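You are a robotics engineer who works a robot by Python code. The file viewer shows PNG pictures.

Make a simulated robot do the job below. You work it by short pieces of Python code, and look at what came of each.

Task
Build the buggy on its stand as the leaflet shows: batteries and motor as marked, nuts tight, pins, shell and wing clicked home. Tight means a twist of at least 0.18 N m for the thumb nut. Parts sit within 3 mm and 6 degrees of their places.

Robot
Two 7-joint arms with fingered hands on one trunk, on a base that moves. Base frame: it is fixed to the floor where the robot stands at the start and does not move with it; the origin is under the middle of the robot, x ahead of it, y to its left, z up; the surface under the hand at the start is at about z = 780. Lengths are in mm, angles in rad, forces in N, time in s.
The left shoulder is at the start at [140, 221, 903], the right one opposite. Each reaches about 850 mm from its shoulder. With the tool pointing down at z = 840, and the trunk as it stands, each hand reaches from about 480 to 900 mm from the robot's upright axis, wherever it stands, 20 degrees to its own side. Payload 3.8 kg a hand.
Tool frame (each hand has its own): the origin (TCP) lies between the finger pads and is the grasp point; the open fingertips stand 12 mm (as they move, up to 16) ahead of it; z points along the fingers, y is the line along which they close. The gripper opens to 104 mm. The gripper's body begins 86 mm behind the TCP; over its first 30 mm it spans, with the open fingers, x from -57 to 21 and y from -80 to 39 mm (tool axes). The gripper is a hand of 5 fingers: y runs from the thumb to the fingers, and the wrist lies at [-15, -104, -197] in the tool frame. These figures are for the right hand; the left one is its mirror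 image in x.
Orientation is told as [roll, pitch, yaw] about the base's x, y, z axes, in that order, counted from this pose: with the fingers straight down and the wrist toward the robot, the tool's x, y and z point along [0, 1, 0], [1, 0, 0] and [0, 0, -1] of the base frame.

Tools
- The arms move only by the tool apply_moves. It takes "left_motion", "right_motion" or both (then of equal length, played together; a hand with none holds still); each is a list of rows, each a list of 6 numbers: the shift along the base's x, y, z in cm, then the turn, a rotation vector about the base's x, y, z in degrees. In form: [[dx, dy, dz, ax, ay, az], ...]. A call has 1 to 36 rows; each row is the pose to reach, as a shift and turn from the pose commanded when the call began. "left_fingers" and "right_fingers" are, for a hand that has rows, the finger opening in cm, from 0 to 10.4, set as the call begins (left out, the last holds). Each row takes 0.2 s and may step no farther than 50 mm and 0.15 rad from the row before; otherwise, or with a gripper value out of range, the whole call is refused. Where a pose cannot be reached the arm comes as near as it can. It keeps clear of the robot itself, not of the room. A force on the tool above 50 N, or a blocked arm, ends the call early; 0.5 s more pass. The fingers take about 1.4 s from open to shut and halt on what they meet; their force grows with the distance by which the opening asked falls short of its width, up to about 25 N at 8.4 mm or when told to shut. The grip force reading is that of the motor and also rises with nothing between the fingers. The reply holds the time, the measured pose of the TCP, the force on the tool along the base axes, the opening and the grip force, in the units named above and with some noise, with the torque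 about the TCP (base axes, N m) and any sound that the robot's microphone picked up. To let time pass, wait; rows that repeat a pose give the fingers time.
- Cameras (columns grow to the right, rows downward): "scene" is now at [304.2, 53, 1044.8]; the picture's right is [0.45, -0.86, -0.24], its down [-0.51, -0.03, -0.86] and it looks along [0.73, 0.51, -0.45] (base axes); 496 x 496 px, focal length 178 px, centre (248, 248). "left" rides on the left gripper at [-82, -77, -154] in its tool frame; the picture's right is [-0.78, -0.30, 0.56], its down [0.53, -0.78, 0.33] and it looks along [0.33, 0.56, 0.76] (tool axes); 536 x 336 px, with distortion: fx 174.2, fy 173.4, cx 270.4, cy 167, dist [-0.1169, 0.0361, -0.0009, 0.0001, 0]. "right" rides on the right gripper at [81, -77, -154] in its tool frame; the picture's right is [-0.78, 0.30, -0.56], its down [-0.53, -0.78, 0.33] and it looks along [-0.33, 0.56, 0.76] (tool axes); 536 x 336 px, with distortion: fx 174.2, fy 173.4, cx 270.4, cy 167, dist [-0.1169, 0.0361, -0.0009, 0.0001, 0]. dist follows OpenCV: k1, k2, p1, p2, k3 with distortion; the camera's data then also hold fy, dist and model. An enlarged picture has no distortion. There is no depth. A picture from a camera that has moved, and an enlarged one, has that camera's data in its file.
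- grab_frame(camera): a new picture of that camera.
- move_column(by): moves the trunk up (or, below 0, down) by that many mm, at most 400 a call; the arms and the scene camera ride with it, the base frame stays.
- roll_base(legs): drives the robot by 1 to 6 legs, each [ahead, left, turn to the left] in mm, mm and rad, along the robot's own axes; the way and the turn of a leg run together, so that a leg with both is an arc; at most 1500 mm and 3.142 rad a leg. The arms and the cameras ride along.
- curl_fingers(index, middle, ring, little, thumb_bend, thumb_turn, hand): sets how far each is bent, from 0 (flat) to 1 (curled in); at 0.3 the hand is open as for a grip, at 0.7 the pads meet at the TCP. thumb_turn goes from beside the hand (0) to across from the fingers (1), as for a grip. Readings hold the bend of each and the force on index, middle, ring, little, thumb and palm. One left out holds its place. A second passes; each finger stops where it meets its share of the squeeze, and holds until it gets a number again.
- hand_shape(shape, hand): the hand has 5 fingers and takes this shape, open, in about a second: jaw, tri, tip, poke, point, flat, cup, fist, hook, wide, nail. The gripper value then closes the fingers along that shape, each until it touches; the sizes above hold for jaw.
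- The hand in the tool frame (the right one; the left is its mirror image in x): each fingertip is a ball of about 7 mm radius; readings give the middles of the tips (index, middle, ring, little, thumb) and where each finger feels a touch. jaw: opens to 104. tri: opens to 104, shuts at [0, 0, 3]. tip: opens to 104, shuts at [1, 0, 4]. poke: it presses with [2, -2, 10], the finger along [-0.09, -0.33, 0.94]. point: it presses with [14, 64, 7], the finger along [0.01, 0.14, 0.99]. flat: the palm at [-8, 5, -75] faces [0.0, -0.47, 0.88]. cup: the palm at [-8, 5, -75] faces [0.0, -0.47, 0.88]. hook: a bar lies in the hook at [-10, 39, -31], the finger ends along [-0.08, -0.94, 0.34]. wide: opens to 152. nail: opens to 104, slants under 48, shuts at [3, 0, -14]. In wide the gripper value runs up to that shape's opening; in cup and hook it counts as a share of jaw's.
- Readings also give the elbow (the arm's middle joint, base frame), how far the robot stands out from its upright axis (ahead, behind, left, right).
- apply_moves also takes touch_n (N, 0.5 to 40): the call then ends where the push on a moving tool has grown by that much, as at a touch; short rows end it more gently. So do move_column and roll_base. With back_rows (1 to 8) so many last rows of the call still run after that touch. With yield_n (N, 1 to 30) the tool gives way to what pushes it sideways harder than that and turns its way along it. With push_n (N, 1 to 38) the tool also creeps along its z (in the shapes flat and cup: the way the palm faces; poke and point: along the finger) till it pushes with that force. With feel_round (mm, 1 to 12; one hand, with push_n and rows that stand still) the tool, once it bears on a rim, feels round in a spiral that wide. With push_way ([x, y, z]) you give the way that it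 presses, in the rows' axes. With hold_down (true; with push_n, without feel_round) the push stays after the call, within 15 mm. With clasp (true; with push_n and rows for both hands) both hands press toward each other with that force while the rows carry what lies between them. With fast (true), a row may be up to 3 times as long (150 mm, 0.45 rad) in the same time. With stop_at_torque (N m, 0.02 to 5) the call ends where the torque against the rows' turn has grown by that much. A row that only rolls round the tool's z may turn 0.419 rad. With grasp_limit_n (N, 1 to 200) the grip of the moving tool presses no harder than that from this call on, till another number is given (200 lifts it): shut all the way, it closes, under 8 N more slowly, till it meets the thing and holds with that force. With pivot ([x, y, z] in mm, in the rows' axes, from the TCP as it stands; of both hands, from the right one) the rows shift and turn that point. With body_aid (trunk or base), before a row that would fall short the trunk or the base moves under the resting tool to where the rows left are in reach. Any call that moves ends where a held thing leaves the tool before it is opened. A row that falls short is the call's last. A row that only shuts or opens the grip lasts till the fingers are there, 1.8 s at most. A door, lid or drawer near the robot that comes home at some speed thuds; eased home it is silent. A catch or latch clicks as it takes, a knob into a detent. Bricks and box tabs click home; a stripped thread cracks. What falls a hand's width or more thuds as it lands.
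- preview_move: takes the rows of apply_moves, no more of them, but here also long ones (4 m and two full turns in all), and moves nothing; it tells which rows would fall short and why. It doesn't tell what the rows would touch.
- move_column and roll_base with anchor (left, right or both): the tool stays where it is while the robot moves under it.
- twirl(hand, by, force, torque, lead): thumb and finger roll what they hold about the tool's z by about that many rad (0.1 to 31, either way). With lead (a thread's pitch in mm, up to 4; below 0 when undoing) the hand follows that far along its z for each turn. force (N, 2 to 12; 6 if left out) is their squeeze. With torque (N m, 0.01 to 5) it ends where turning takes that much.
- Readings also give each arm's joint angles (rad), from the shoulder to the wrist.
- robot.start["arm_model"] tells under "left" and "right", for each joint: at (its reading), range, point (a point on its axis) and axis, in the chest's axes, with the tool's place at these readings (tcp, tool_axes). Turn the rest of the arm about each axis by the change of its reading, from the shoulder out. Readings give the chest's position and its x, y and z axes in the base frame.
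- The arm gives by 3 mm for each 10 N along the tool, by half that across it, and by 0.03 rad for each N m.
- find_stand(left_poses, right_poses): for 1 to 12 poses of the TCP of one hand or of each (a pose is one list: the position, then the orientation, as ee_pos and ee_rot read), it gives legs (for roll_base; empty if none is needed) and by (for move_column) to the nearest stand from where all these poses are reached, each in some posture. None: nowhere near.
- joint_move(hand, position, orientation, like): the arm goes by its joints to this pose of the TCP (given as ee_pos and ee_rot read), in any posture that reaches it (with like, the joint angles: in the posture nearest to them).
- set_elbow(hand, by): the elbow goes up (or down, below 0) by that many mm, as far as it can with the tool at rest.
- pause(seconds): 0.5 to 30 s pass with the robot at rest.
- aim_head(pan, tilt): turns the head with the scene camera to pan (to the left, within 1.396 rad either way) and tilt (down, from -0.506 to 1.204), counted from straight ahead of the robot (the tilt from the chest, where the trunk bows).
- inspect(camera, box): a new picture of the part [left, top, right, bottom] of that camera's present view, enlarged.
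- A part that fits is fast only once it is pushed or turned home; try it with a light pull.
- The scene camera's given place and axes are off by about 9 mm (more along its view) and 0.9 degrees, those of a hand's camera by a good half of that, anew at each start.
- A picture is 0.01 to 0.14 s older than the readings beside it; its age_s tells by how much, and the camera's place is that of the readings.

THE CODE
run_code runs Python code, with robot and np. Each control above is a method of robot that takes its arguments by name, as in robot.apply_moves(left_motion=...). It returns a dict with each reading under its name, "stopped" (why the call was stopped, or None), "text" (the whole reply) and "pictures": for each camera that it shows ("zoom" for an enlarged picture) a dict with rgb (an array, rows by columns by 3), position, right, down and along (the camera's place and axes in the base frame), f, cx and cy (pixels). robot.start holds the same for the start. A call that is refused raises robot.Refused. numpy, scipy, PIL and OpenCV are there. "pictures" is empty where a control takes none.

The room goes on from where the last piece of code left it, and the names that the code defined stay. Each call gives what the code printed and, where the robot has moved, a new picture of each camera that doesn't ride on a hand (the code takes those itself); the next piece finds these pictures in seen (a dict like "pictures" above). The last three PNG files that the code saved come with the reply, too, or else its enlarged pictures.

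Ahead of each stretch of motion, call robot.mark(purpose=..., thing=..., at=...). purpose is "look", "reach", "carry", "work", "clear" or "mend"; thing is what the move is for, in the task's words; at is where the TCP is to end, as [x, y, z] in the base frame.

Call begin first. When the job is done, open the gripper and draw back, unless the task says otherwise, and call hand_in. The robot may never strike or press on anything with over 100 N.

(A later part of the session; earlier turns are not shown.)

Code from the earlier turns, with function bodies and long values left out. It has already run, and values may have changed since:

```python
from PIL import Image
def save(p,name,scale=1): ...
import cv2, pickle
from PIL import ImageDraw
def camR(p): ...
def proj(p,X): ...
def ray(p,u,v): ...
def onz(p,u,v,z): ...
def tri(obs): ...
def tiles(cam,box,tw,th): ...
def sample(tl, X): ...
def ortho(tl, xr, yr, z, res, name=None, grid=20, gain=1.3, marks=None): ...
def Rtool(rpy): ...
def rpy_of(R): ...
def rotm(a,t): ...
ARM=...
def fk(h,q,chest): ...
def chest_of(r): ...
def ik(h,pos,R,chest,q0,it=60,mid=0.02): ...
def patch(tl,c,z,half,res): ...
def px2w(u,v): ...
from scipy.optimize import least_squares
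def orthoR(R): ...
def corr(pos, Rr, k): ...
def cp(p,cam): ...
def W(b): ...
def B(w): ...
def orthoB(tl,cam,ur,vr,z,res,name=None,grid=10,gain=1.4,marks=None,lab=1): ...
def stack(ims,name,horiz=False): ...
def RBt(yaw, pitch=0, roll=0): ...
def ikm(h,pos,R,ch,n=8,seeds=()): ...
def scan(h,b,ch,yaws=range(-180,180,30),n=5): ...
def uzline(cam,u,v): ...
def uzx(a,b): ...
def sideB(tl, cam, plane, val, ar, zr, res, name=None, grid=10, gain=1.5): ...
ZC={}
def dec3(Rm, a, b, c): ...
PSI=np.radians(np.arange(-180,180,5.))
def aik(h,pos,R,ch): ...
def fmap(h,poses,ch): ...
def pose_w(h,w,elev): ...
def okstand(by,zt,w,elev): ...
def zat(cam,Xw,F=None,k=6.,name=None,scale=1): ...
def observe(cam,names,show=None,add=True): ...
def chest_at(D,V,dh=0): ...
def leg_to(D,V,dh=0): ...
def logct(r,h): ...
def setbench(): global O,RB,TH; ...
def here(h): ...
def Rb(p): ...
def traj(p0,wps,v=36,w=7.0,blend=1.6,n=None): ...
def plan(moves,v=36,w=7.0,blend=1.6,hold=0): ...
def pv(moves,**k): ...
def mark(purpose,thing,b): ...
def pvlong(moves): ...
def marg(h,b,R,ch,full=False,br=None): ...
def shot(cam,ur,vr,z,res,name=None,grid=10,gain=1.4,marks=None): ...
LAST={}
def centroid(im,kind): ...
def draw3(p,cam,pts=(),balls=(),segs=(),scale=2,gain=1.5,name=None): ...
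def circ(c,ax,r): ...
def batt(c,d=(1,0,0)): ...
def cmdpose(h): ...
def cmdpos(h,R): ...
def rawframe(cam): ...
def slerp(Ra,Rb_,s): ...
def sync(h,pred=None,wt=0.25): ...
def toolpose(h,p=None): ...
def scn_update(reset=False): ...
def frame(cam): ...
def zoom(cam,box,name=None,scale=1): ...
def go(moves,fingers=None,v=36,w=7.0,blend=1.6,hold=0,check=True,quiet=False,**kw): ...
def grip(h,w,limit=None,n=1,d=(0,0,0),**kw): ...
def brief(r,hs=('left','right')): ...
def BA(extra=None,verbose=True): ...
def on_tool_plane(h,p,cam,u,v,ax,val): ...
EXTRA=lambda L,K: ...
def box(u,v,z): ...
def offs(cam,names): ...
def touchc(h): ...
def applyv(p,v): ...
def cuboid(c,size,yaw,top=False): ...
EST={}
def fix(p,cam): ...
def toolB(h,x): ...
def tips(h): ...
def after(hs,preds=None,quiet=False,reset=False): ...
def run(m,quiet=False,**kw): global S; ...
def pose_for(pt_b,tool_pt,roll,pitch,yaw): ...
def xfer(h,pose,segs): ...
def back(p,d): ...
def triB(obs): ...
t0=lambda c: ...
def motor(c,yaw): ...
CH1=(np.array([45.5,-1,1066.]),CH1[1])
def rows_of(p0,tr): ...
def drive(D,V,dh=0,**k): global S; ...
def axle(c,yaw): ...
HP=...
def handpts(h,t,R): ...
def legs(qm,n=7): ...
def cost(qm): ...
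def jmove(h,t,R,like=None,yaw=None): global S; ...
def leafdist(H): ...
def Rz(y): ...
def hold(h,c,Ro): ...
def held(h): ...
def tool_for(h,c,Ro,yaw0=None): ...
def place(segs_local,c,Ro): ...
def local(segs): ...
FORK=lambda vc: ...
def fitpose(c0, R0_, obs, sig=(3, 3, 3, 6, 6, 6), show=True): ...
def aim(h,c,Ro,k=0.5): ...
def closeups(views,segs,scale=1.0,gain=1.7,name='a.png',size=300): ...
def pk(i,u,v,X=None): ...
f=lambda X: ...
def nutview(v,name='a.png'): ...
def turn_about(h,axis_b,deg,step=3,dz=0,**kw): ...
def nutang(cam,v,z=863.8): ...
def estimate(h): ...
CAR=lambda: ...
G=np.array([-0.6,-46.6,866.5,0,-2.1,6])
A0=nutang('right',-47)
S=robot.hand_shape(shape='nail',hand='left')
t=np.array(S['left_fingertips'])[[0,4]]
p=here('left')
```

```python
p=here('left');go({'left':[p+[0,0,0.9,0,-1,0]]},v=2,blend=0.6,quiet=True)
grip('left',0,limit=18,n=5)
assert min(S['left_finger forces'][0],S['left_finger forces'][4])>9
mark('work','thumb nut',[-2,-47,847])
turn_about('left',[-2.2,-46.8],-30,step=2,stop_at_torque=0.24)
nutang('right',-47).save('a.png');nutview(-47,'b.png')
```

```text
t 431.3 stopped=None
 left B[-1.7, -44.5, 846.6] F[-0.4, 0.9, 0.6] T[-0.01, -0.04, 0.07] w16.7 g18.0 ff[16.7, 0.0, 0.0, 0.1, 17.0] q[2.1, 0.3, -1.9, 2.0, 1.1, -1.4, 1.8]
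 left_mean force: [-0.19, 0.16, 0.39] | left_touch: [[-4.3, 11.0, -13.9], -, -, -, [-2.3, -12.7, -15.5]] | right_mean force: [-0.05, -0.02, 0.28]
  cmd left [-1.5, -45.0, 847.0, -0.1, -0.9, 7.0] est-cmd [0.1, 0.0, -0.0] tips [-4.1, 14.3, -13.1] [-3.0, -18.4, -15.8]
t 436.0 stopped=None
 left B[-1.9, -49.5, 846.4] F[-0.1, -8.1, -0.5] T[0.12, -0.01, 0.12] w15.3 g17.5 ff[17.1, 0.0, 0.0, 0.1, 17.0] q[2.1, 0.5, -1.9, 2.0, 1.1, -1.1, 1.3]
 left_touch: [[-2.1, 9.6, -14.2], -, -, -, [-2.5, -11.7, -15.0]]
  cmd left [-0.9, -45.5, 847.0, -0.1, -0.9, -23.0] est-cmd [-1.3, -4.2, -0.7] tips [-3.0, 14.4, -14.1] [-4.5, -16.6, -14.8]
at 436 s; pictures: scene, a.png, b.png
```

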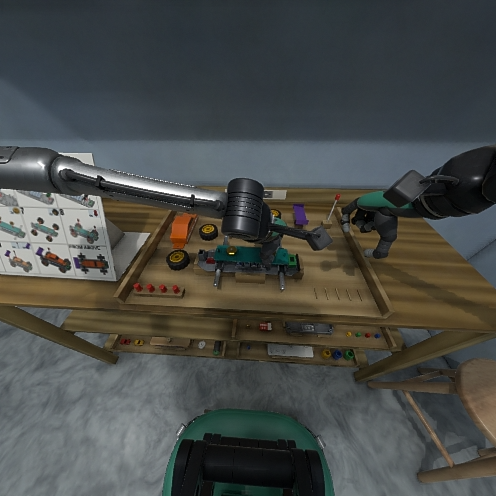

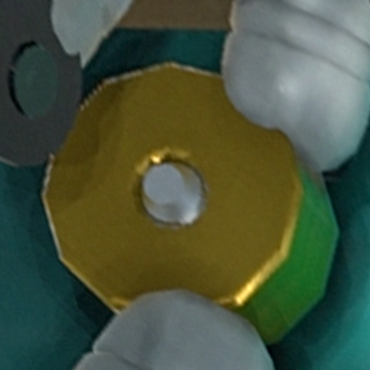

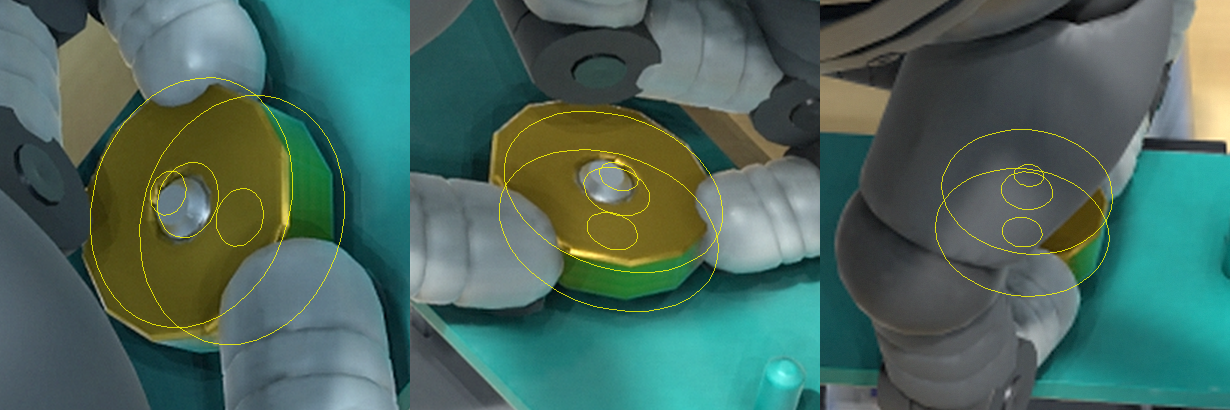

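```python
def polyang(cam,v,z=863.6):
    shot(cam,[-20,17],[v-18.5,v+18.5],z,10,grid=0)
    I=orthoB(LAST[cam],cam,[-20,17],[v-18.5,v+18.5],z,10,grid=0,gain=1.8);f=np.asarray(I).astype(float)
    m=((f[...,0]-f[...,2])>40)&(f[...,0]>f[...,1]*0.98)
    m=cv2.morphologyEx(m.astype(np.uint8),cv2.MORPH_OPEN,np.ones((3,3)))
    cs,_=cv2.findContours(m,0,1);c=np.vstack([x[:,0] for x in cs if len(x)>60]).astype(float)
    best=None
    for a0 in(0,10,20):
        def r(x):
            d=c-x[:2];th=np.arctan2(d[:,1],d[:,0]);k=(th-x[2])%(np.pi/6)-np.pi/12;return np.hypot(*d.T)*np.cos(k)-x[3]
        s=least_squares(r,[183,187,np.radians(a0),125],loss='cauchy',f_scale=1.0)
        if best is None or s.cost<best.cost: best=s
    x=best.x;d=ImageDraw.Draw(I);t=x[2]+np.arange(13)*np.pi/6;R=x[3]/np.cos(np.pi/12);d.line([(x[0]+R*np.cos(a),x[1]+R*np.sin(a)) for a in t],fill=(255,0,255))
    print('   nut u,v %.1f %.1f  angle(cw, mod 30) %.1f  apothem %.1f'%(17-x[1]/10,v+18.5-x[0]/10,np.degrees(x[2])%30,x[3]/10));return I.resize((240,240))
ims=[polyang('right',-47)]
mark('mend','thumb nut',[-2,-47,848])
grip('left',32,n=1,quiet=True)
go({'left':[[-1.0,-43.7,847,0,-1,-3]]},w=8,quiet=True)
ims.append(polyang('left',-47))
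grip('left',0,limit=18,n=5);ims.append(polyang('left',-47))
mark('work','thumb nut',[-2,-47,847])
turn_about('left',[-1.9,-46.7],-9,step=3,stop_at_torque=0.26);ims.append(polyang('left',-47));ims.append(polyang('right',-47))
stack(ims,'a.png',True);
```

```text
nut u,v -2.3 -45.6  angle(cw, mod 30) 27.6  apothem 12.4
   nut u,v -2.9 -46.7  angle(cw, mod 30) 27.7  apothem 12.4
t 441.4 stopped=None
 left B[0.7, -43.4, 846.7] F[-1.5, 0.7, 0.4] T[-0.0, -0.06, 0.08] w17.8 g18.4 ff[17.4, 0.0, 0.0, 0.0, 17.8] q[2.1, 0.4, -1.9, 2.0, 1.1, -1.3, 1.7]
 left_mean force: [-0.67, 0.3, 0.14] | left_touch: [[-4.1, 11.7, -14.3], -, -, -, [-1.8, -12.5, -15.6]] | right_mean force: [-0.02, -0.01, -0.04]
  cmd left [-0.9, -43.9, 847.1, 0.0, -0.9, -3.0] est-cmd [0.8, -0.0, 0.3] tips [-3.0, 15.2, -14.0] [-3.1, -16.8, -14.4]
   nut u,v -1.3 -47.8  angle(cw, mod 30) 28.2  apothem 12.5
t 442.6 stopped=None
 left B[0.8, -40.9, 848.6] F[0.2, 5.4, 0.1] T[-0.1, -0.04, 0.1] w17.9 g17.9 ff[17.6, 0.1, 0.0, 0.0, 15.8] q[2.1, 0.4, -1.9, 2.0, 1.0, -1.2, 1.5]
 left_touch: [[-5.1, 12.5, -13.6], -, -, -, [-5.9, -13.9, -14.7]]
  cmd left [-0.8, -44.0, 847.0, 0.0, -0.9, -12.0] est-cmd [1.7, 3.1, 1.2] tips [-4.4, 16.7, -14.4] [-4.6, -17.5, -15.4]
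   nut u,v -0.6 -46.0  angle(cw, mod 30) 28.1  apothem 12.5
   nut u,v -1.8 -47.8  angle(cw, mod 30) 28.0  apothem 12.5
at 443 s; pictures: scene, a.png
```

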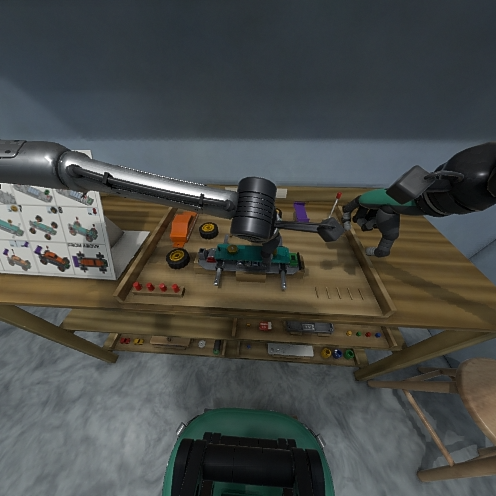

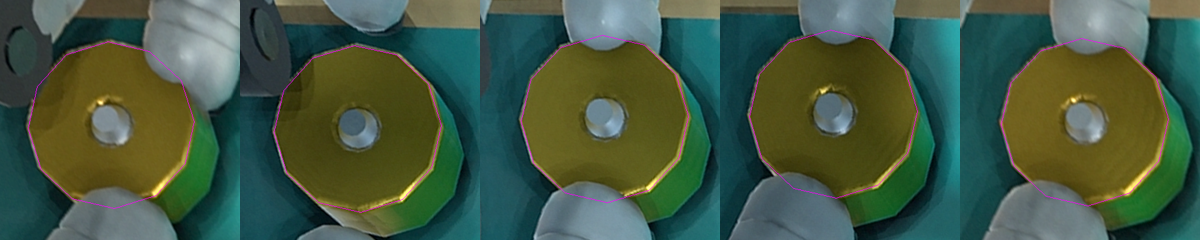

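```python
import inspect as _i
print(here('left'),here('right'))
```

```text
[ -0.75657909 -44.03917683 846.99159841   0.0063592   -0.94490583 -12.00958988] [ -15.01669075 -215.00129579  915.12216537    0.05075017    0.00541082   15.00345045]
at 443 s; pictures: none, as the robot has not moved
```

```python
ims=[]
for c in ['scene','left','right']:
    F=frame(c);im=Image.fromarray(F['rgb']);im=im.resize((im.width*2,im.height*2),Image.LANCZOS);im.save(c+'.png')
print({k:(v if k not in('text','pictures') else None) for k,v in S.items()})
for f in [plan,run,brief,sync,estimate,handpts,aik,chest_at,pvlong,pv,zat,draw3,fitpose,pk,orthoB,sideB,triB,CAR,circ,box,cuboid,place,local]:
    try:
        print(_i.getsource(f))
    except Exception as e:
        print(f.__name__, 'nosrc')
```

```text
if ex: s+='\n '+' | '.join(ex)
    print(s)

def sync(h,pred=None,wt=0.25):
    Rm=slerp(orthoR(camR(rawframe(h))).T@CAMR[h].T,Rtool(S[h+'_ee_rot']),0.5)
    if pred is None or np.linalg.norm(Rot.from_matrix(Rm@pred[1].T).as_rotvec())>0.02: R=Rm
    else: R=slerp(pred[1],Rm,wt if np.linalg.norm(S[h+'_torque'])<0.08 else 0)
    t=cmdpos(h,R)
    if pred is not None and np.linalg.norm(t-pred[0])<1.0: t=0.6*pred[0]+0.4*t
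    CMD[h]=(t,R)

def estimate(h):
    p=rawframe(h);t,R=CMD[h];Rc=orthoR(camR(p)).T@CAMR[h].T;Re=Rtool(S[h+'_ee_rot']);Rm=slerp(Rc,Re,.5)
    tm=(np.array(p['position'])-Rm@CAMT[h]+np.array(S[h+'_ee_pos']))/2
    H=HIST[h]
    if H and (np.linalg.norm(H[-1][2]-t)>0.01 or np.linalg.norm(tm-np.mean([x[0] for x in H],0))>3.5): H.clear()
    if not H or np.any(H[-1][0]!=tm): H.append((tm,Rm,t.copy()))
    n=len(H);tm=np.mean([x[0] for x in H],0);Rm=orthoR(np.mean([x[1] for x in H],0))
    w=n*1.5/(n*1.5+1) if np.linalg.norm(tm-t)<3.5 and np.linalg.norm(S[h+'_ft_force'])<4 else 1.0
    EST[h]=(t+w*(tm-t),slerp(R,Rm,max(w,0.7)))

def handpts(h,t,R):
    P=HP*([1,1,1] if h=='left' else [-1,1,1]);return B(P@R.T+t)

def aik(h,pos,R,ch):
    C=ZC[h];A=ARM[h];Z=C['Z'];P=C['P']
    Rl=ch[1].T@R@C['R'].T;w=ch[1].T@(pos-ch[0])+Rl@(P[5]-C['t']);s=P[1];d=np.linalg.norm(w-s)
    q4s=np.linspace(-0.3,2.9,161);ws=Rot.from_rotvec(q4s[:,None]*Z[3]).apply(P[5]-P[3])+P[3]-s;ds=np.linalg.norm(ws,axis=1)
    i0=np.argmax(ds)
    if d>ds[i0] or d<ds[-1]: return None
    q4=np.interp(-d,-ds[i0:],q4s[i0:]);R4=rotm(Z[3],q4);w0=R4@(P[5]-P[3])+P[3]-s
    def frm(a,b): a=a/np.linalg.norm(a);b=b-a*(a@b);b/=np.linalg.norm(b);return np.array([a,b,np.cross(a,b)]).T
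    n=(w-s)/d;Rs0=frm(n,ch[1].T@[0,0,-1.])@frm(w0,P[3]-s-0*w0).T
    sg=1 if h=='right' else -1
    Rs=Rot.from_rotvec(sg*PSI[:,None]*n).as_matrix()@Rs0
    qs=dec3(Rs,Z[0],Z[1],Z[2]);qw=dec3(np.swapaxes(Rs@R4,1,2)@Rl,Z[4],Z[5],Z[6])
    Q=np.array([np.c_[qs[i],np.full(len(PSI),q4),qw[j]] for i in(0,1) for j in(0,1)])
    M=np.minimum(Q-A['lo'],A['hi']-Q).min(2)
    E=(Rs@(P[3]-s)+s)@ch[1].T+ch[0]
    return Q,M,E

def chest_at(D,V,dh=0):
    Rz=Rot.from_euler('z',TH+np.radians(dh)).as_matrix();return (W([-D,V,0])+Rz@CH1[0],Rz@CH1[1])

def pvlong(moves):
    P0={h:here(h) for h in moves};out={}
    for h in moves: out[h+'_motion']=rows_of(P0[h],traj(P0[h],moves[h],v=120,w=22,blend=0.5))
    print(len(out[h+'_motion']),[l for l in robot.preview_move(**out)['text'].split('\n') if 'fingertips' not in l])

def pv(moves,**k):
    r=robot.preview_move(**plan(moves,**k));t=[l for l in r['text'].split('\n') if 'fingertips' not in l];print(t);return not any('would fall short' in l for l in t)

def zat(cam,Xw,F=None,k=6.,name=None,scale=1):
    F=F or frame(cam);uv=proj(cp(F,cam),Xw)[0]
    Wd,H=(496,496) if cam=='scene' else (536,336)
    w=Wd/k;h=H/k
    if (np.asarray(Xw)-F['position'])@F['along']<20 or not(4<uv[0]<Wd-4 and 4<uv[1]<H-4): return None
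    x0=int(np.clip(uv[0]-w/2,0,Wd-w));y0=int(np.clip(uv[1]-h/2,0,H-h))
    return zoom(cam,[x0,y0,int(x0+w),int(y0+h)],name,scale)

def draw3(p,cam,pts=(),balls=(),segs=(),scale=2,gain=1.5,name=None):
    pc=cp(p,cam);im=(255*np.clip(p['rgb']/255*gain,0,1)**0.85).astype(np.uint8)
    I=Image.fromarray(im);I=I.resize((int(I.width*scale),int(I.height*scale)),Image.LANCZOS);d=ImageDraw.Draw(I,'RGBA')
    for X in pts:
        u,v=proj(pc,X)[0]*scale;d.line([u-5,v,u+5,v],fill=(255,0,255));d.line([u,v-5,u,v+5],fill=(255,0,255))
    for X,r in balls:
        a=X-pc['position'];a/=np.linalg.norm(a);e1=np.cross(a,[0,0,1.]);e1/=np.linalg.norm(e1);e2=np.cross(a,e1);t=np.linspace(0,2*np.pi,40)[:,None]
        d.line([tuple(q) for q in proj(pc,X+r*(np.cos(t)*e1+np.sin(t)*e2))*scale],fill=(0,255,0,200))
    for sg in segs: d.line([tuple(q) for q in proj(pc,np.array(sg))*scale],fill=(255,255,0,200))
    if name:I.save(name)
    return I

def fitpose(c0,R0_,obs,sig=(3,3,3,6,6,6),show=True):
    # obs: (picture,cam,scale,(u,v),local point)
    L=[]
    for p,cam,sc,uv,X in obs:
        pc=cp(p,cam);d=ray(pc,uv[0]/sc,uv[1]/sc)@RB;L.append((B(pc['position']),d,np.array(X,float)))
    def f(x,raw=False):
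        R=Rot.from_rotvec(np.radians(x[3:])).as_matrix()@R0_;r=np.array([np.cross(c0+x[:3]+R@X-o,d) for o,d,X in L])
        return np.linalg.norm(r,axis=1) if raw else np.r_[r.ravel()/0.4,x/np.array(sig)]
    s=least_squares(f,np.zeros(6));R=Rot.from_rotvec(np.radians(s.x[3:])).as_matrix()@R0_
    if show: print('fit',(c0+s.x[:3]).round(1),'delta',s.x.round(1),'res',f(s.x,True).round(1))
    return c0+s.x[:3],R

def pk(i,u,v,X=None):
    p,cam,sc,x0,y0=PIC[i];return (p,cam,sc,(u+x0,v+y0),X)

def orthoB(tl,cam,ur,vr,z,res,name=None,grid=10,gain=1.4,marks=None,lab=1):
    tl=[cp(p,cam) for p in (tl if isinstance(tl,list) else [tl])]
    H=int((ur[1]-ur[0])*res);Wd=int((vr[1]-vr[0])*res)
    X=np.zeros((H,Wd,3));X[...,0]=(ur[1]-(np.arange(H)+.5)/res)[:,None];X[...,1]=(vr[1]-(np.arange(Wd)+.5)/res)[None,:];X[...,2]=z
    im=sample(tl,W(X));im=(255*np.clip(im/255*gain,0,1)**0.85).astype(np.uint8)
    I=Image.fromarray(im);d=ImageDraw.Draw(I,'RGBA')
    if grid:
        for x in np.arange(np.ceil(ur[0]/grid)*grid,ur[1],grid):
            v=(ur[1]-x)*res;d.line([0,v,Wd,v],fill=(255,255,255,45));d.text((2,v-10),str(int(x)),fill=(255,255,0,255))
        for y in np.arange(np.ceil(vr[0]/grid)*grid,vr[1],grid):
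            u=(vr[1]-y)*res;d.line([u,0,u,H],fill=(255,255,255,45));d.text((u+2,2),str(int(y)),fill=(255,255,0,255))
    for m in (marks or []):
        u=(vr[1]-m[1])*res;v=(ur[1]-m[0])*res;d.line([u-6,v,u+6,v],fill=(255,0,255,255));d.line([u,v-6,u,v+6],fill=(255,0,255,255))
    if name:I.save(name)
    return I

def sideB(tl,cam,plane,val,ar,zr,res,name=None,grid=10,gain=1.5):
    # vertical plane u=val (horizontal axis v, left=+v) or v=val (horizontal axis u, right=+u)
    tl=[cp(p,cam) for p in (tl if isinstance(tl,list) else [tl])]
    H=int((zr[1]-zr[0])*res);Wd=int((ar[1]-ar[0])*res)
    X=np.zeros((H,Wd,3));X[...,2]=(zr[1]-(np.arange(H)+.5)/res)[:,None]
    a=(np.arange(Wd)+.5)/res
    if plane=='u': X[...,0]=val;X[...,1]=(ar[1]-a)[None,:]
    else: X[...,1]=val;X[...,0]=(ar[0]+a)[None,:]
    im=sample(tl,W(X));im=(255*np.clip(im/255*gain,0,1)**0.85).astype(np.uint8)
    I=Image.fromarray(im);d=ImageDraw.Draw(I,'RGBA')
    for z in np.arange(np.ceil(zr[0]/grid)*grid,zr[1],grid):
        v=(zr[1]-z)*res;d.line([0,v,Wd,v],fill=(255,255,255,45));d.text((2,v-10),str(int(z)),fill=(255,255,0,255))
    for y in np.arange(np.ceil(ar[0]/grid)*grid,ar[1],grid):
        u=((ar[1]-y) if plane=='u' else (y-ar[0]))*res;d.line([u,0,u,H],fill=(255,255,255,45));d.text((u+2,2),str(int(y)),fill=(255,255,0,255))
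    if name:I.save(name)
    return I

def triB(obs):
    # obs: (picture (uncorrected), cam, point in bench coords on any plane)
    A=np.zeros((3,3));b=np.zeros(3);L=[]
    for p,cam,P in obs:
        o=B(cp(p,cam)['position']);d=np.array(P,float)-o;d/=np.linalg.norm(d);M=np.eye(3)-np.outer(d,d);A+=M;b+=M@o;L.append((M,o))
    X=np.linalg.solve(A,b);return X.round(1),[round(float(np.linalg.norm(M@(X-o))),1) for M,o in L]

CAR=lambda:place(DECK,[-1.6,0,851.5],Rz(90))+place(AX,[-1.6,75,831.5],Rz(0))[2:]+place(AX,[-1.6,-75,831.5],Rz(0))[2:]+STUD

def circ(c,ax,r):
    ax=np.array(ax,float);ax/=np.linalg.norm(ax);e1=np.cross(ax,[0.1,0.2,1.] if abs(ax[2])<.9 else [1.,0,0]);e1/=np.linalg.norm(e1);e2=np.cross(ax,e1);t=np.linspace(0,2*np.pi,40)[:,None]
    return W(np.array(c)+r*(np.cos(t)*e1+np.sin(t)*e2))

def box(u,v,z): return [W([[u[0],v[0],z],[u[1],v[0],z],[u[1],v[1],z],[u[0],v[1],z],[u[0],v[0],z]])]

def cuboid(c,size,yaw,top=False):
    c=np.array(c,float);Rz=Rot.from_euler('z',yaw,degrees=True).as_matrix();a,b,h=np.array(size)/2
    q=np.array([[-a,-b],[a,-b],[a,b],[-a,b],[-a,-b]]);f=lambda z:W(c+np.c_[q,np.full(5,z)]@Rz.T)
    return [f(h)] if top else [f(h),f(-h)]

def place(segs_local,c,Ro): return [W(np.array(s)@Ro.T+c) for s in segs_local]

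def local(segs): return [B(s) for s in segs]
at 443 s; pictures: scene.png, left.png, right.png
```

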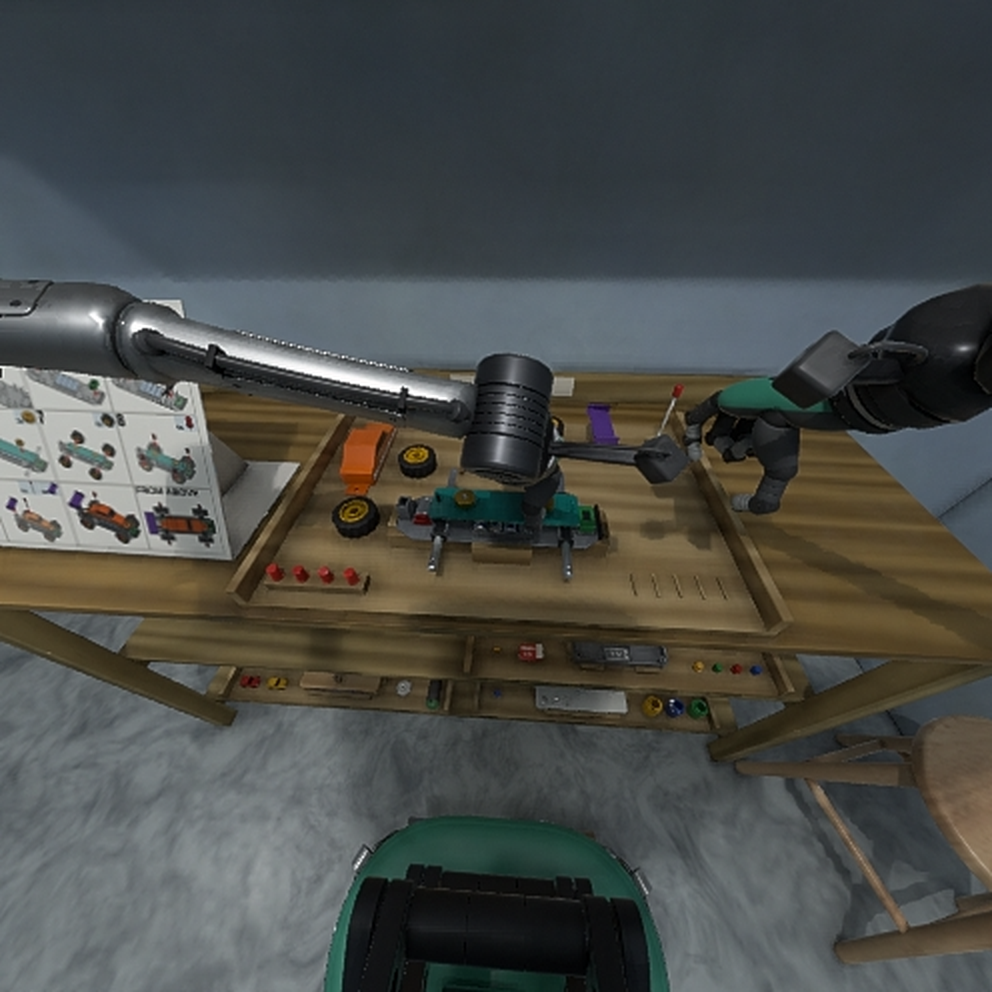

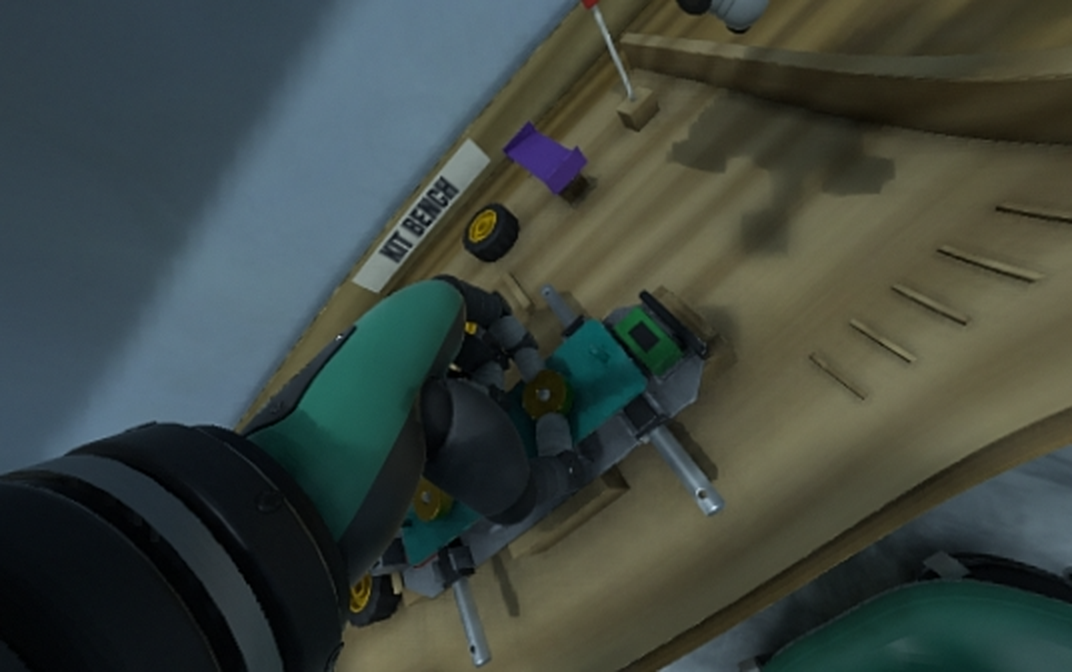

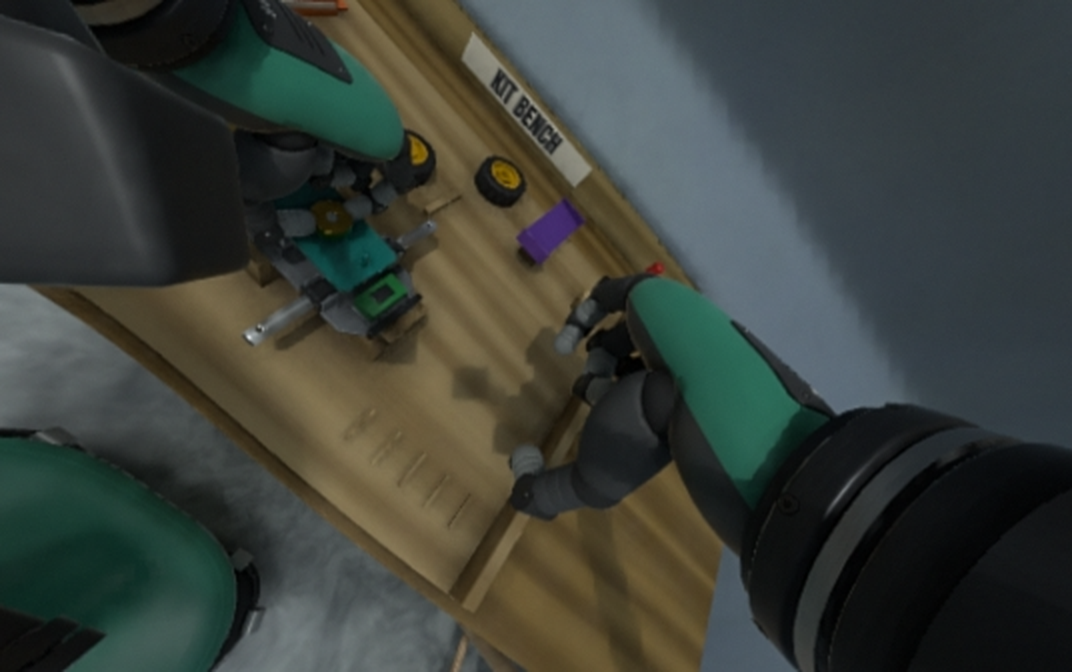

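```python
print(S['text'][:2500])
nutview(-46.8)
```

```text
t: 442.6
left_ee_pos: [554.3, 241.1, 847.3]
left_ee_rot: [0.004, -0.019, -0.014]
left_ft_force: [-0.8, 5.3, 0.1]
left_torque: [-0.09, -0.06, 0.1]
left_grip_width: 17.9
left_grip_force: 17.9
left_shape: nail
left_bend: [0.73, 1.0, 1.0, 1.0, 0.5, 1.0]
left_finger forces: [17.6, 0.1, 0.0, 0.0, 15.8, 0.0]
left_fingertips: [[-4.4, 16.7, -14.4], [9.9, -1.3, -59.2], [24.6, -4.2, -65.0], [36.6, -5.8, -70.3], [-4.6, -17.5, -15.4]]
left_touch: [[-5.1, 12.5, -13.6], -, -, -, [-5.9, -13.9, -14.7]]
left_joint angles: [2.119, 0.442, -1.862, 2.028, 1.045, -1.218, 1.538]
left_elbow: [344.3, 557.8, 1121.5]
right_ee_pos: [569.0, 66.8, 915.1]
right_ee_rot: [0.001, 0.002, 0.449]
right_ft_force: [0.0, 0.0, -0.2]
right_torque: [-0.05, 0.02, -0.01]
right_grip_width: 58.3
right_grip_force: 0.1
right_shape: nail
right_bend: [0.52, 0.93, 0.95, 0.96, 0.38, 1.0]
right_finger forces: [0.0, 0.0, 0.0, 0.0, 0.0, 0.1]
right_fingertips: [[-0.5, 35.7, -5.9], [-8.5, -3.6, -47.1], [-25.0, -7.3, -56.5], [-37.7, -7.7, -61.6], [0.0, -37.3, -6.8]]
right_joint angles: [2.452, 1.323, -2.007, 2.304, -1.789, 1.115, -2.353]
right_elbow: [320.5, -278.5, 1096.2]
left joints allow a turn about the tool's z of: [3.84, -1.92]
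trunk travel left (down, up): [-143.0, 313.0]
robot x, y, heading: [58.7, 177.5, 0.189]
stands out: [554.0, 383.0, 378.0, 567.0]
chest position: [103.2, 186.9, 1060.4]
chest axes: [[0.9488, 0.1821, -0.258], [-0.1886, 0.982, -0.0006], [0.2533, 0.0492, 0.9661]]
head pan, tilt: [0.052, 0.55]
at 443 s; pictures: a.png
```

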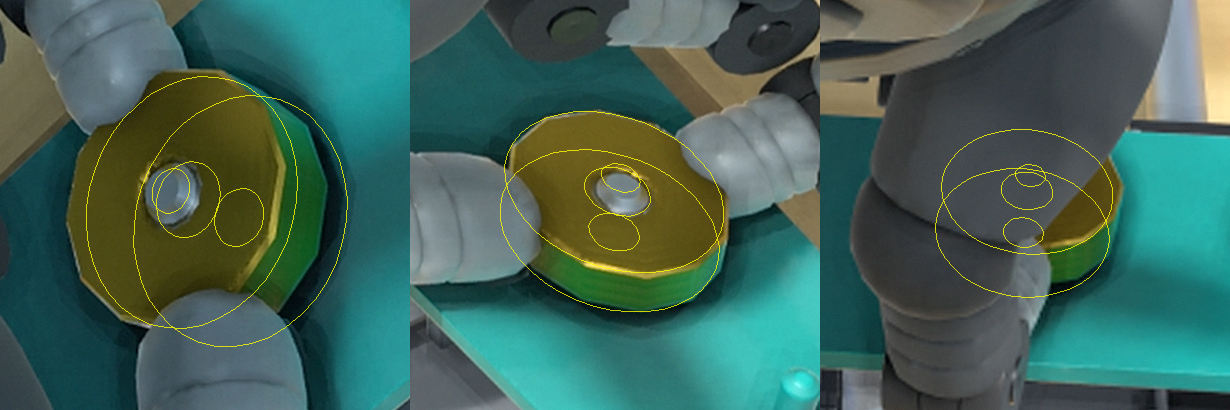

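```python
mark('mend','front thumb nut',[-1.8,-48,886])
grip('left',34,limit=200)
go({'left':[[-1.8,-47,862,0,0,-13],[-1.8,-48,886,0,0,-13]]},v=14)
S=robot.hand_shape(shape='tri',hand='left');after(['left'])
print(S['left_fingertips'],S['left_bend'])
```

```text
t 444.5 stopped=None
 left B[0.3, -42.4, 847.0] F[-0.2, -0.4, 0.2] T[0.02, -0.01, -0.02] w35.2 g0.1 ff[0.1, 0.0, 0.0, 0.0, 0.0] q[2.1, 0.4, -1.9, 2.0, 1.0, -1.2, 1.5]
 left_mean force: [-0.67, 1.88, 0.18] | right_mean force: [-0.04, -0.13, 0.08]
  cmd left [-0.5, -44.1, 847.0, 0.1, -1.0, -11.9] est-cmd [1.0, 1.2, 0.3] tips [-1.3, 25.0, -14.5] [-0.4, -25.6, -15.0]
t 446.0 stopped=None
 left B[-1.3, -47.3, 886.9] F[-0.6, 0.2, 0.7] T[0.04, 0.02, 0.04] w35.2 g0.1 ff[0.0, 0.0, 0.0, 0.0, 0.0] q[2.2, 0.5, -1.8, 2.0, 1.2, -1.2, 1.4]
  cmd left [-1.8, -48.0, 885.9, -0.0, -0.0, -13.0] est-cmd [0.2, 0.2, 0.3] tips [-1.3, 25.0, -14.5] [-0.4, -25.6, -15.0]
t 446.9 stopped=None
 left B[-1.2, -47.2, 886.7] F[-0.3, 0.3, 0.3] T[-0.0, -0.02, 0.03] w93.4 g0.1 ff[0.1, 0.0, 0.0, 0.0, 0.1] q[2.2, 0.5, -1.8, 2.0, 1.2, -1.2, 1.4]
  cmd left [-0.1, -47.8, 886.2, -0.1, -0.1, -13.1] est-cmd [-0.8, 0.2, 0.0] tips [-8.1, 56.7, 3.3] [-2.2, -57.5, 2.9]
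[[-8.1, 56.7, 3.3], [8.2, 51.2, 3.6], [24.8, -6.5, -54.6], [36.7, -8.6, -62.5], [-2.2, -57.5, 2.9]] [0.32, 0.35, 0.95, 0.97, 0.33, 0.96]
at 448 s; pictures: scene
```

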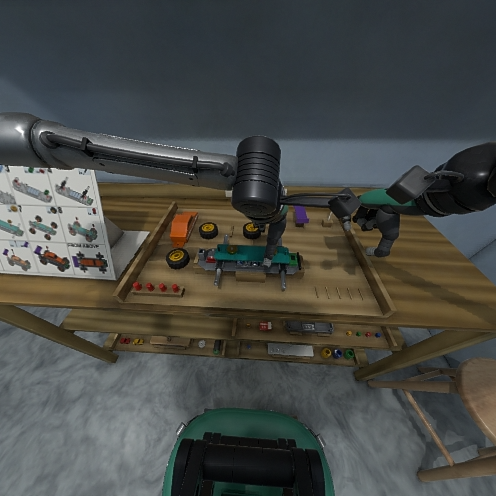

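```python
mark('reach','front thumb nut',[-1.8,-47.5,866])
go({'left':[[-1.8,-47.5,872,0,0,-13]]},fingers={'left':38},v=5,hold=1)
print(S['left_fingertips'])
a=polyang('left',-46.8);b=polyang('right',-46.8)
stack([a,b],'b.png',True)
nutview(-46.8)
t,R=EST['left'];print([B(t+R@np.array(x)).round(1) for x in S['left_fingertips']])
```

```text
t 449.5 stopped=None
 left B[-3.9, -48.2, 871.7] F[-1.3, -0.3, 0.5] T[0.01, 0.01, -0.01] w37.9 g0.1 ff[0.0, 0.0, 0.1, 0.1, 0.0] q[2.2, 0.4, -1.8, 2.0, 1.1, -1.2, 1.5]
  cmd left [-3.5, -47.2, 871.8, -0.0, -0.0, -13.0] est-cmd [-0.2, -0.6, 0.0] tips [-9.2, 25.3, 4.0] [-0.8, -24.7, 2.5]
[[-9.2, 25.3, 4.0], [7.6, 25.9, 4.0], [24.8, -6.5, -54.6], [35.9, -8.2, -62.3], [-0.8, -24.7, 2.5]]
   nut u,v -3.0 -46.7  angle(cw, mod 30) 27.8  apothem 12.4
   nut u,v -2.3 -46.9  angle(cw, mod 30) 27.9  apothem 12.4
[array([ 18.9, -62.4, 867.9]), array([ 23.3, -46.2, 867.8]), array([ -4.5, -22. , 926.4]), array([ -3.6, -10.8, 934. ]), array([-27.9, -43. , 869.3])]
at 450 s; pictures: scene, b.png, a.png
```

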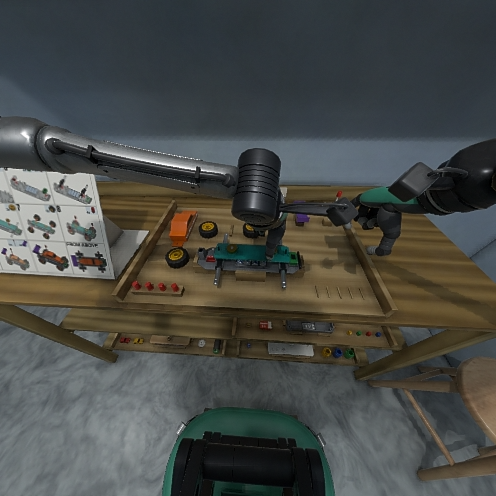

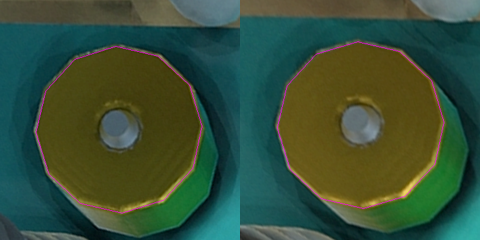

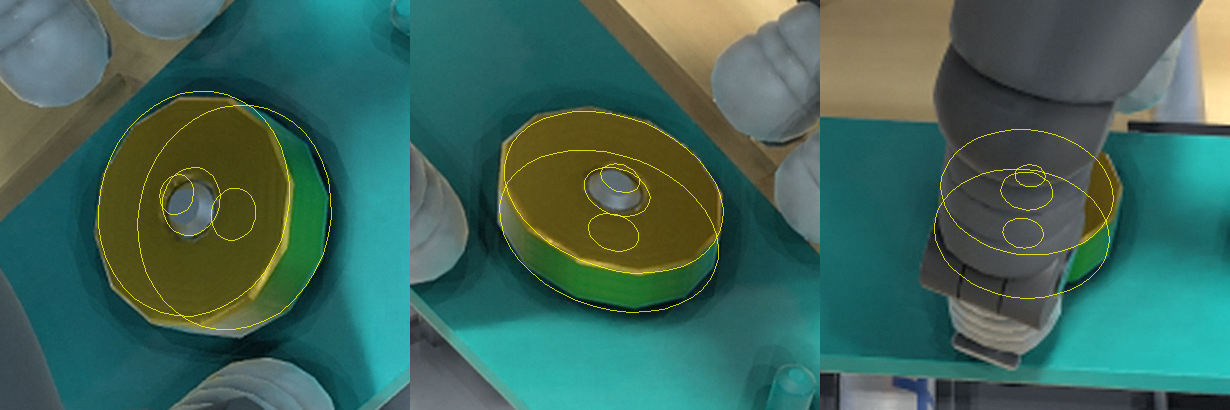

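```python
p=here('left');p[:3]+=[-0.4,1.8,-6.6]
go({'left':[p]},v=3,touch_n=3)
grip('left',10,limit=200,n=2)
print(S['left_fingertips'],S['left_touch'],S['left_finger forces'])
nutview(-46.8)
```

```text
t 450.6 stopped=None
 left B[-3.9, -46.0, 865.4] F[0.0, 0.1, -0.3] T[0.01, 0.01, -0.01] w37.9 g0.0 ff[0.0, 0.0, 0.0, 0.0, 0.0] q[2.2, 0.4, -1.8, 2.0, 1.1, -1.2, 1.5]
  cmd left [-3.9, -45.4, 865.3, -0.1, -0.1, -13.0] est-cmd [0.1, -0.9, 0.1] tips [-9.3, 26.8, 4.2] [-0.3, -27.6, 3.6]
t 452.1 stopped=None
 left B[-3.7, -45.9, 865.0] F[0.5, 0.1, -0.7] T[-0.04, -0.03, -0.01] w19.0 g24.7 ff[11.6, 11.5, 0.1, 0.0, 21.7] q[2.2, 0.4, -1.8, 2.0, 1.1, -1.2, 1.5]
 left_mean force: [0.03, 0.12, 0.18] | left_touch: [[-7.2, 13.2, 2.9], [7.0, 11.9, 3.4], -, -, [-0.2, -11.3, 2.2]] | right_mean force: [0.03, -0.19, -0.13]
  cmd left [-4.0, -45.5, 865.2, -0.1, -0.1, -13.0] est-cmd [0.3, -0.7, -0.1] tips [-9.0, 15.8, 2.7] [0.0, -14.6, 1.4]
[[-9.0, 15.8, 2.7], [7.1, 16.8, 3.5], [25.9, -6.8, -64.1], [36.0, -6.3, -67.8], [0.0, -14.6, 1.4]] [[-7.2, 13.2, 2.9], [7.0, 11.9, 3.4], None, None, [-0.2, -11.3, 2.2]] [11.6, 11.5, 0.1, 0.0, 21.7, 0.0]
at 452 s; pictures: scene, a.png
```

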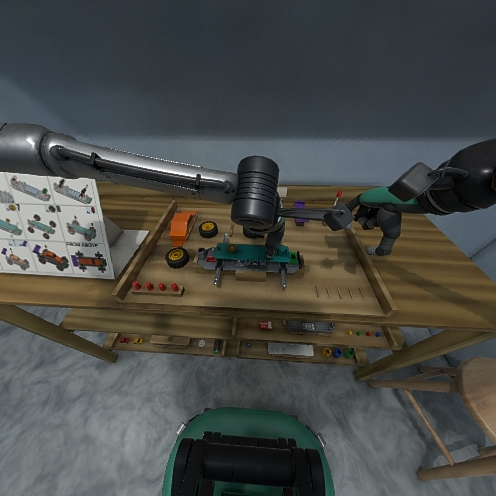

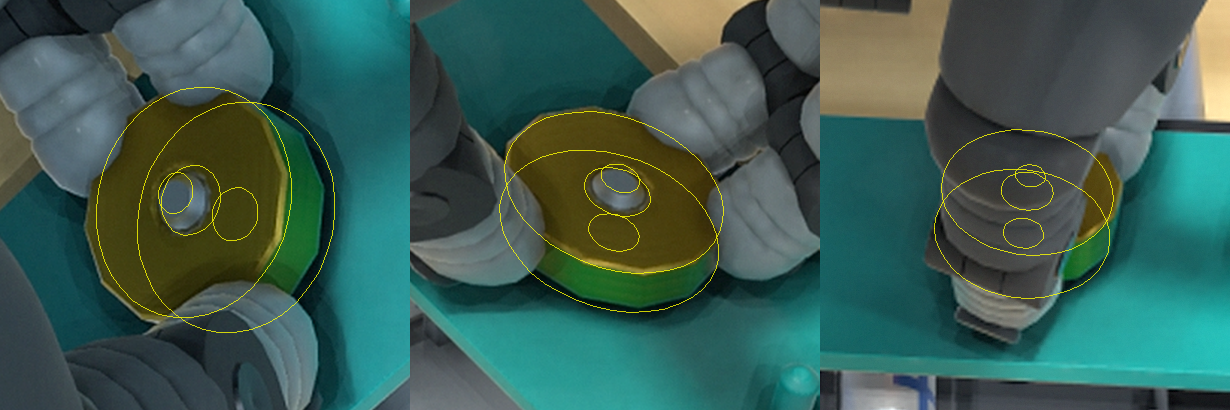

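```python
mark('work','front thumb nut',here('left'))
c=toolB('left',[-0.4,1.2,0]);print(c)
turn_about('left',c[:2],-15,step=1.5,dz=-1,stop_at_torque=0.25)
print(S['text'][:200]);print(S['left_fingertips'],S['left_touch'],S['left_finger forces'])
nutview(-46.8)
b=polyang('right',-46.8)
```

```text
[ -2.58467711 -46.9305359  865.12432252]
t 454.5 stopped=None
 left B[-1.8, -43.8, 865.2] F[2.5, 3.5, 1.9] T[-0.05, -0.06, 0.12] w17.7 g23.5 ff[14.8, 8.7, 0.0, 0.0, 19.6] q[2.1, 0.5, -1.8, 2.0, 1.2, -1.1, 1.2]
 left_touch: [[-7.9, 14.0, 5.5], [6.2, 10.3, 2.9], -, -, [-2.7, -10.3, 2.1]]
  cmd left [-3.6, -45.4, 864.3, -0.1, -0.1, -28.0] est-cmd [1.8, 1.4, 0.5] tips [-9.0, 16.3, 4.4] [-1.2, -14.9, 2.3]
t: 454.5
left_ee_pos: [552.3, 237.8, 863.9]
left_ee_rot: [0.002, 0.001, -0.293]
left_ft_force: [1.8, 3.9, 1.9]
left_torque: [-0.04, -0.07, 0.12]
left_grip_width: 17.7
left_grip_force: 23.5
left_shape:
[[-9.0, 16.3, 4.4], [9.0, 14.3, 3.4], [24.9, -4.2, -65.1], [36.5, -6.6, -69.9], [-1.2, -14.9, 2.3]] [[-7.9, 14.0, 5.5], [6.2, 10.3, 2.9], None, None, [-2.7, -10.3, 2.1]] [14.8, 8.7, 0.0, 0.0, 19.6, 0.1]
   nut u,v -2.2 -47.5  angle(cw, mod 30) 27.3  apothem 12.4
at 454 s; pictures: scene, a.png
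```

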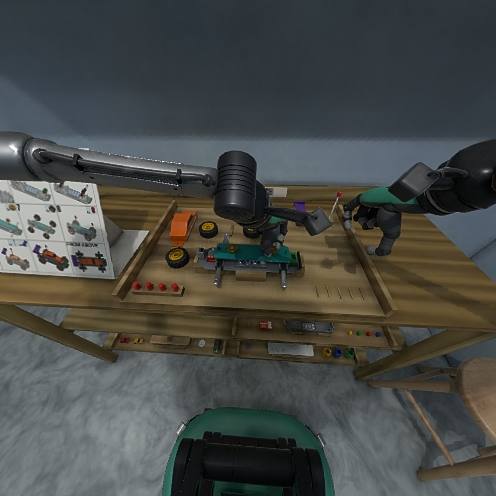

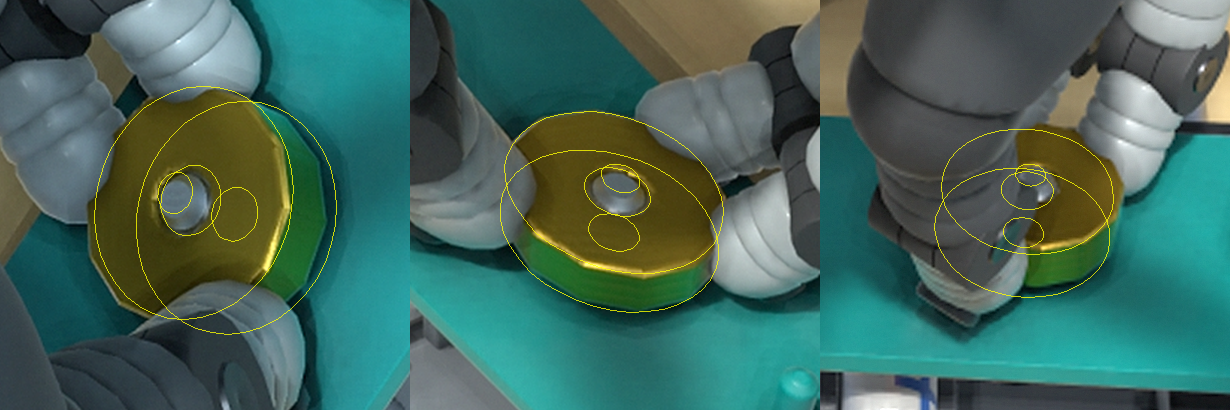

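```python
turn_about('left',[-2.3,-47],-24,step=4,stop_at_torque=0.14)
print(S['text'][:200]);print(S['left_fingertips'],S['left_touch'],S['left_finger forces'])
nutview(-46.8)
b=polyang('right',-46.8);a=polyang('left',-46.8);stack([a,b],'b.png',True)
```

```text
t 456.8 stopped=stopped in row 6 (left hand): the torque grew by the amount asked; the commanded pose is now the measured one
 left B[0.6, -43.9, 865.1] F[-1.9, 3.7, 1.6] T[-0.08, -0.03, 0.26] w17.7 g23.4 ff[14.1, 14.8, 0.1, 0.0, 23.1] q[2.1, 0.6, -1.8, 2.0, 1.4, -0.8, 0.6]
 left_touch: [[-6.5, 13.8, 4.8], [5.7, 10.1, 2.1], -, -, [-2.0, -10.9, 1.6]] | stopped in row 6 (left hand): the torque grew by the amount asked; the commanded pose is now the measured one
  cmd left [-0.5, -45.1, 864.8, -0.0, -0.4, -50.7] est-cmd [0.6, 1.4, 0.2] tips [-9.0, 16.3, 4.4] [-2.9, -14.5, 2.1]
t: 456.8
left_ee_pos: [554.6, 238.1, 863.8]
left_ee_rot: [0.0, -0.008, -0.697]
left_ft_force: [-2.6, 3.3, 1.6]
left_torque: [-0.07, -0.04, 0.26]
left_grip_width: 17.7
left_grip_force: 23.4
left_shape:
[[-9.0, 16.3, 4.4], [9.1, 12.5, 1.9], [24.9, -4.2, -65.1], [36.5, -6.6, -69.9], [-2.9, -14.5, 2.1]] [[-6.5, 13.8, 4.8], [5.7, 10.1, 2.1], None, None, [-2.0, -10.9, 1.6]] [14.1, 14.8, 0.1, 0.0, 23.1, 0.0]
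   nut u,v -2.1 -47.6  angle(cw, mod 30) 29.4  apothem 12.4
   nut u,v -0.8 -46.2  angle(cw, mod 30) 29.5  apothem 12.5
at 457 s; pictures: scene, a.png, b.png
```

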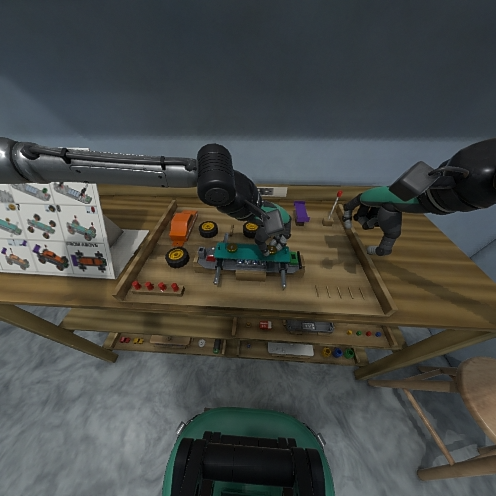

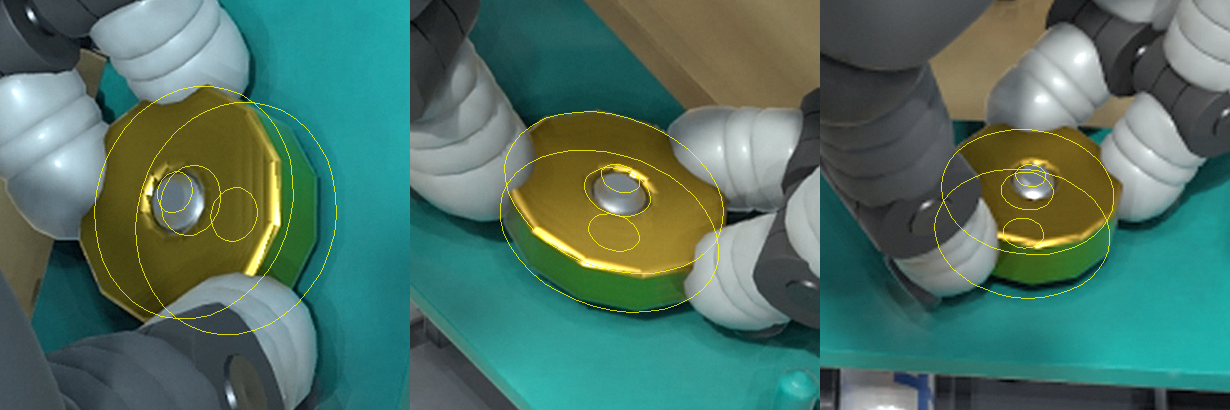

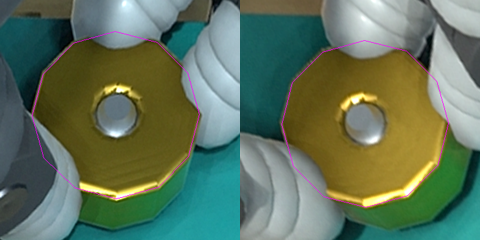

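```python
print(HP.shape);print(HP.round(0).tolist()[:60])
for h in ARM:
    print(h,ARM[h]['lo'].round(2),ARM[h]['hi'].round(2))
    print(ZC[h]['P'].round(0).tolist(),ZC[h]['Z'].round(2).tolist(),ZC[h]['t'].round(0))
print(np.degrees(PSI[[0,1,-1]]),CH1)
```

```text
(15, 3)
[[-24.0, -30.0, 12.0], [-24.0, 30.0, 12.0], [-24.0, 40.0, -60.0], [-24.0, -68.0, -86.0], [-24.0, -80.0, -120.0], [58.0, -30.0, 12.0], [58.0, 30.0, 12.0], [58.0, 40.0, -60.0], [58.0, -68.0, -86.0], [58.0, -80.0, -120.0], [-107.0, -77.0, -154.0], [-82.0, -77.0, -180.0], [60.0, -104.0, -197.0], [15.0, -150.0, -197.0], [15.0, -104.0, -245.0]]
left [-1.15 -0.4  -2.57  0.03 -2.86 -2.01 -3.  ] [2.97 2.57 2.57 2.51 2.86 2.01 3.  ]
[[40.0, 152.0, 0.0], [40.0, 221.0, 0.0], [40.0, 221.0, -88.0], [69.0, 221.0, -292.0], [40.0, 221.0, -397.0], [40.0, 221.0, -620.0], [40.0, 221.0, -675.0]] [[0.0, -1.0, -0.0], [1.0, 0.0, 0.0], [-0.0, -0.0, 1.0], [0.0, -1.0, -0.0], [-0.0, -0.0, 1.0], [0.0, -1.0, -0.0], [-0.0, -0.0, 1.0]] [   5.  206. -840.]
right [-1.15 -0.4  -2.57  0.03 -2.86 -2.01 -3.  ] [2.97 2.57 2.57 2.51 2.86 2.01 3.  ]
[[40.0, -152.0, 0.0], [40.0, -221.0, 0.0], [40.0, -221.0, -88.0], [69.0, -221.0, -292.0], [40.0, -221.0, -397.0], [40.0, -221.0, -620.0], [40.0, -221.0, -675.0]] [[0.0, -1.0, -0.0], [-1.0, -0.0, -0.0], [0.0, 0.0, -1.0], [0.0, -1.0, -0.0], [0.0, -0.0, -1.0], [0.0, -1.0, 0.0], [0.0, -0.0, -1.0]] [   4. -206. -840.]
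[-180. -175.  175.] (array([  45.5,   -1. , 1066. ]), array([[ 0.9678,  0.    ,  0.2516],
       [-0.0001,  1.    ,  0.0001],
       [-0.2516, -0.0001,  0.9678]]))
at 457 s; pictures: none, as the robot has not moved
```

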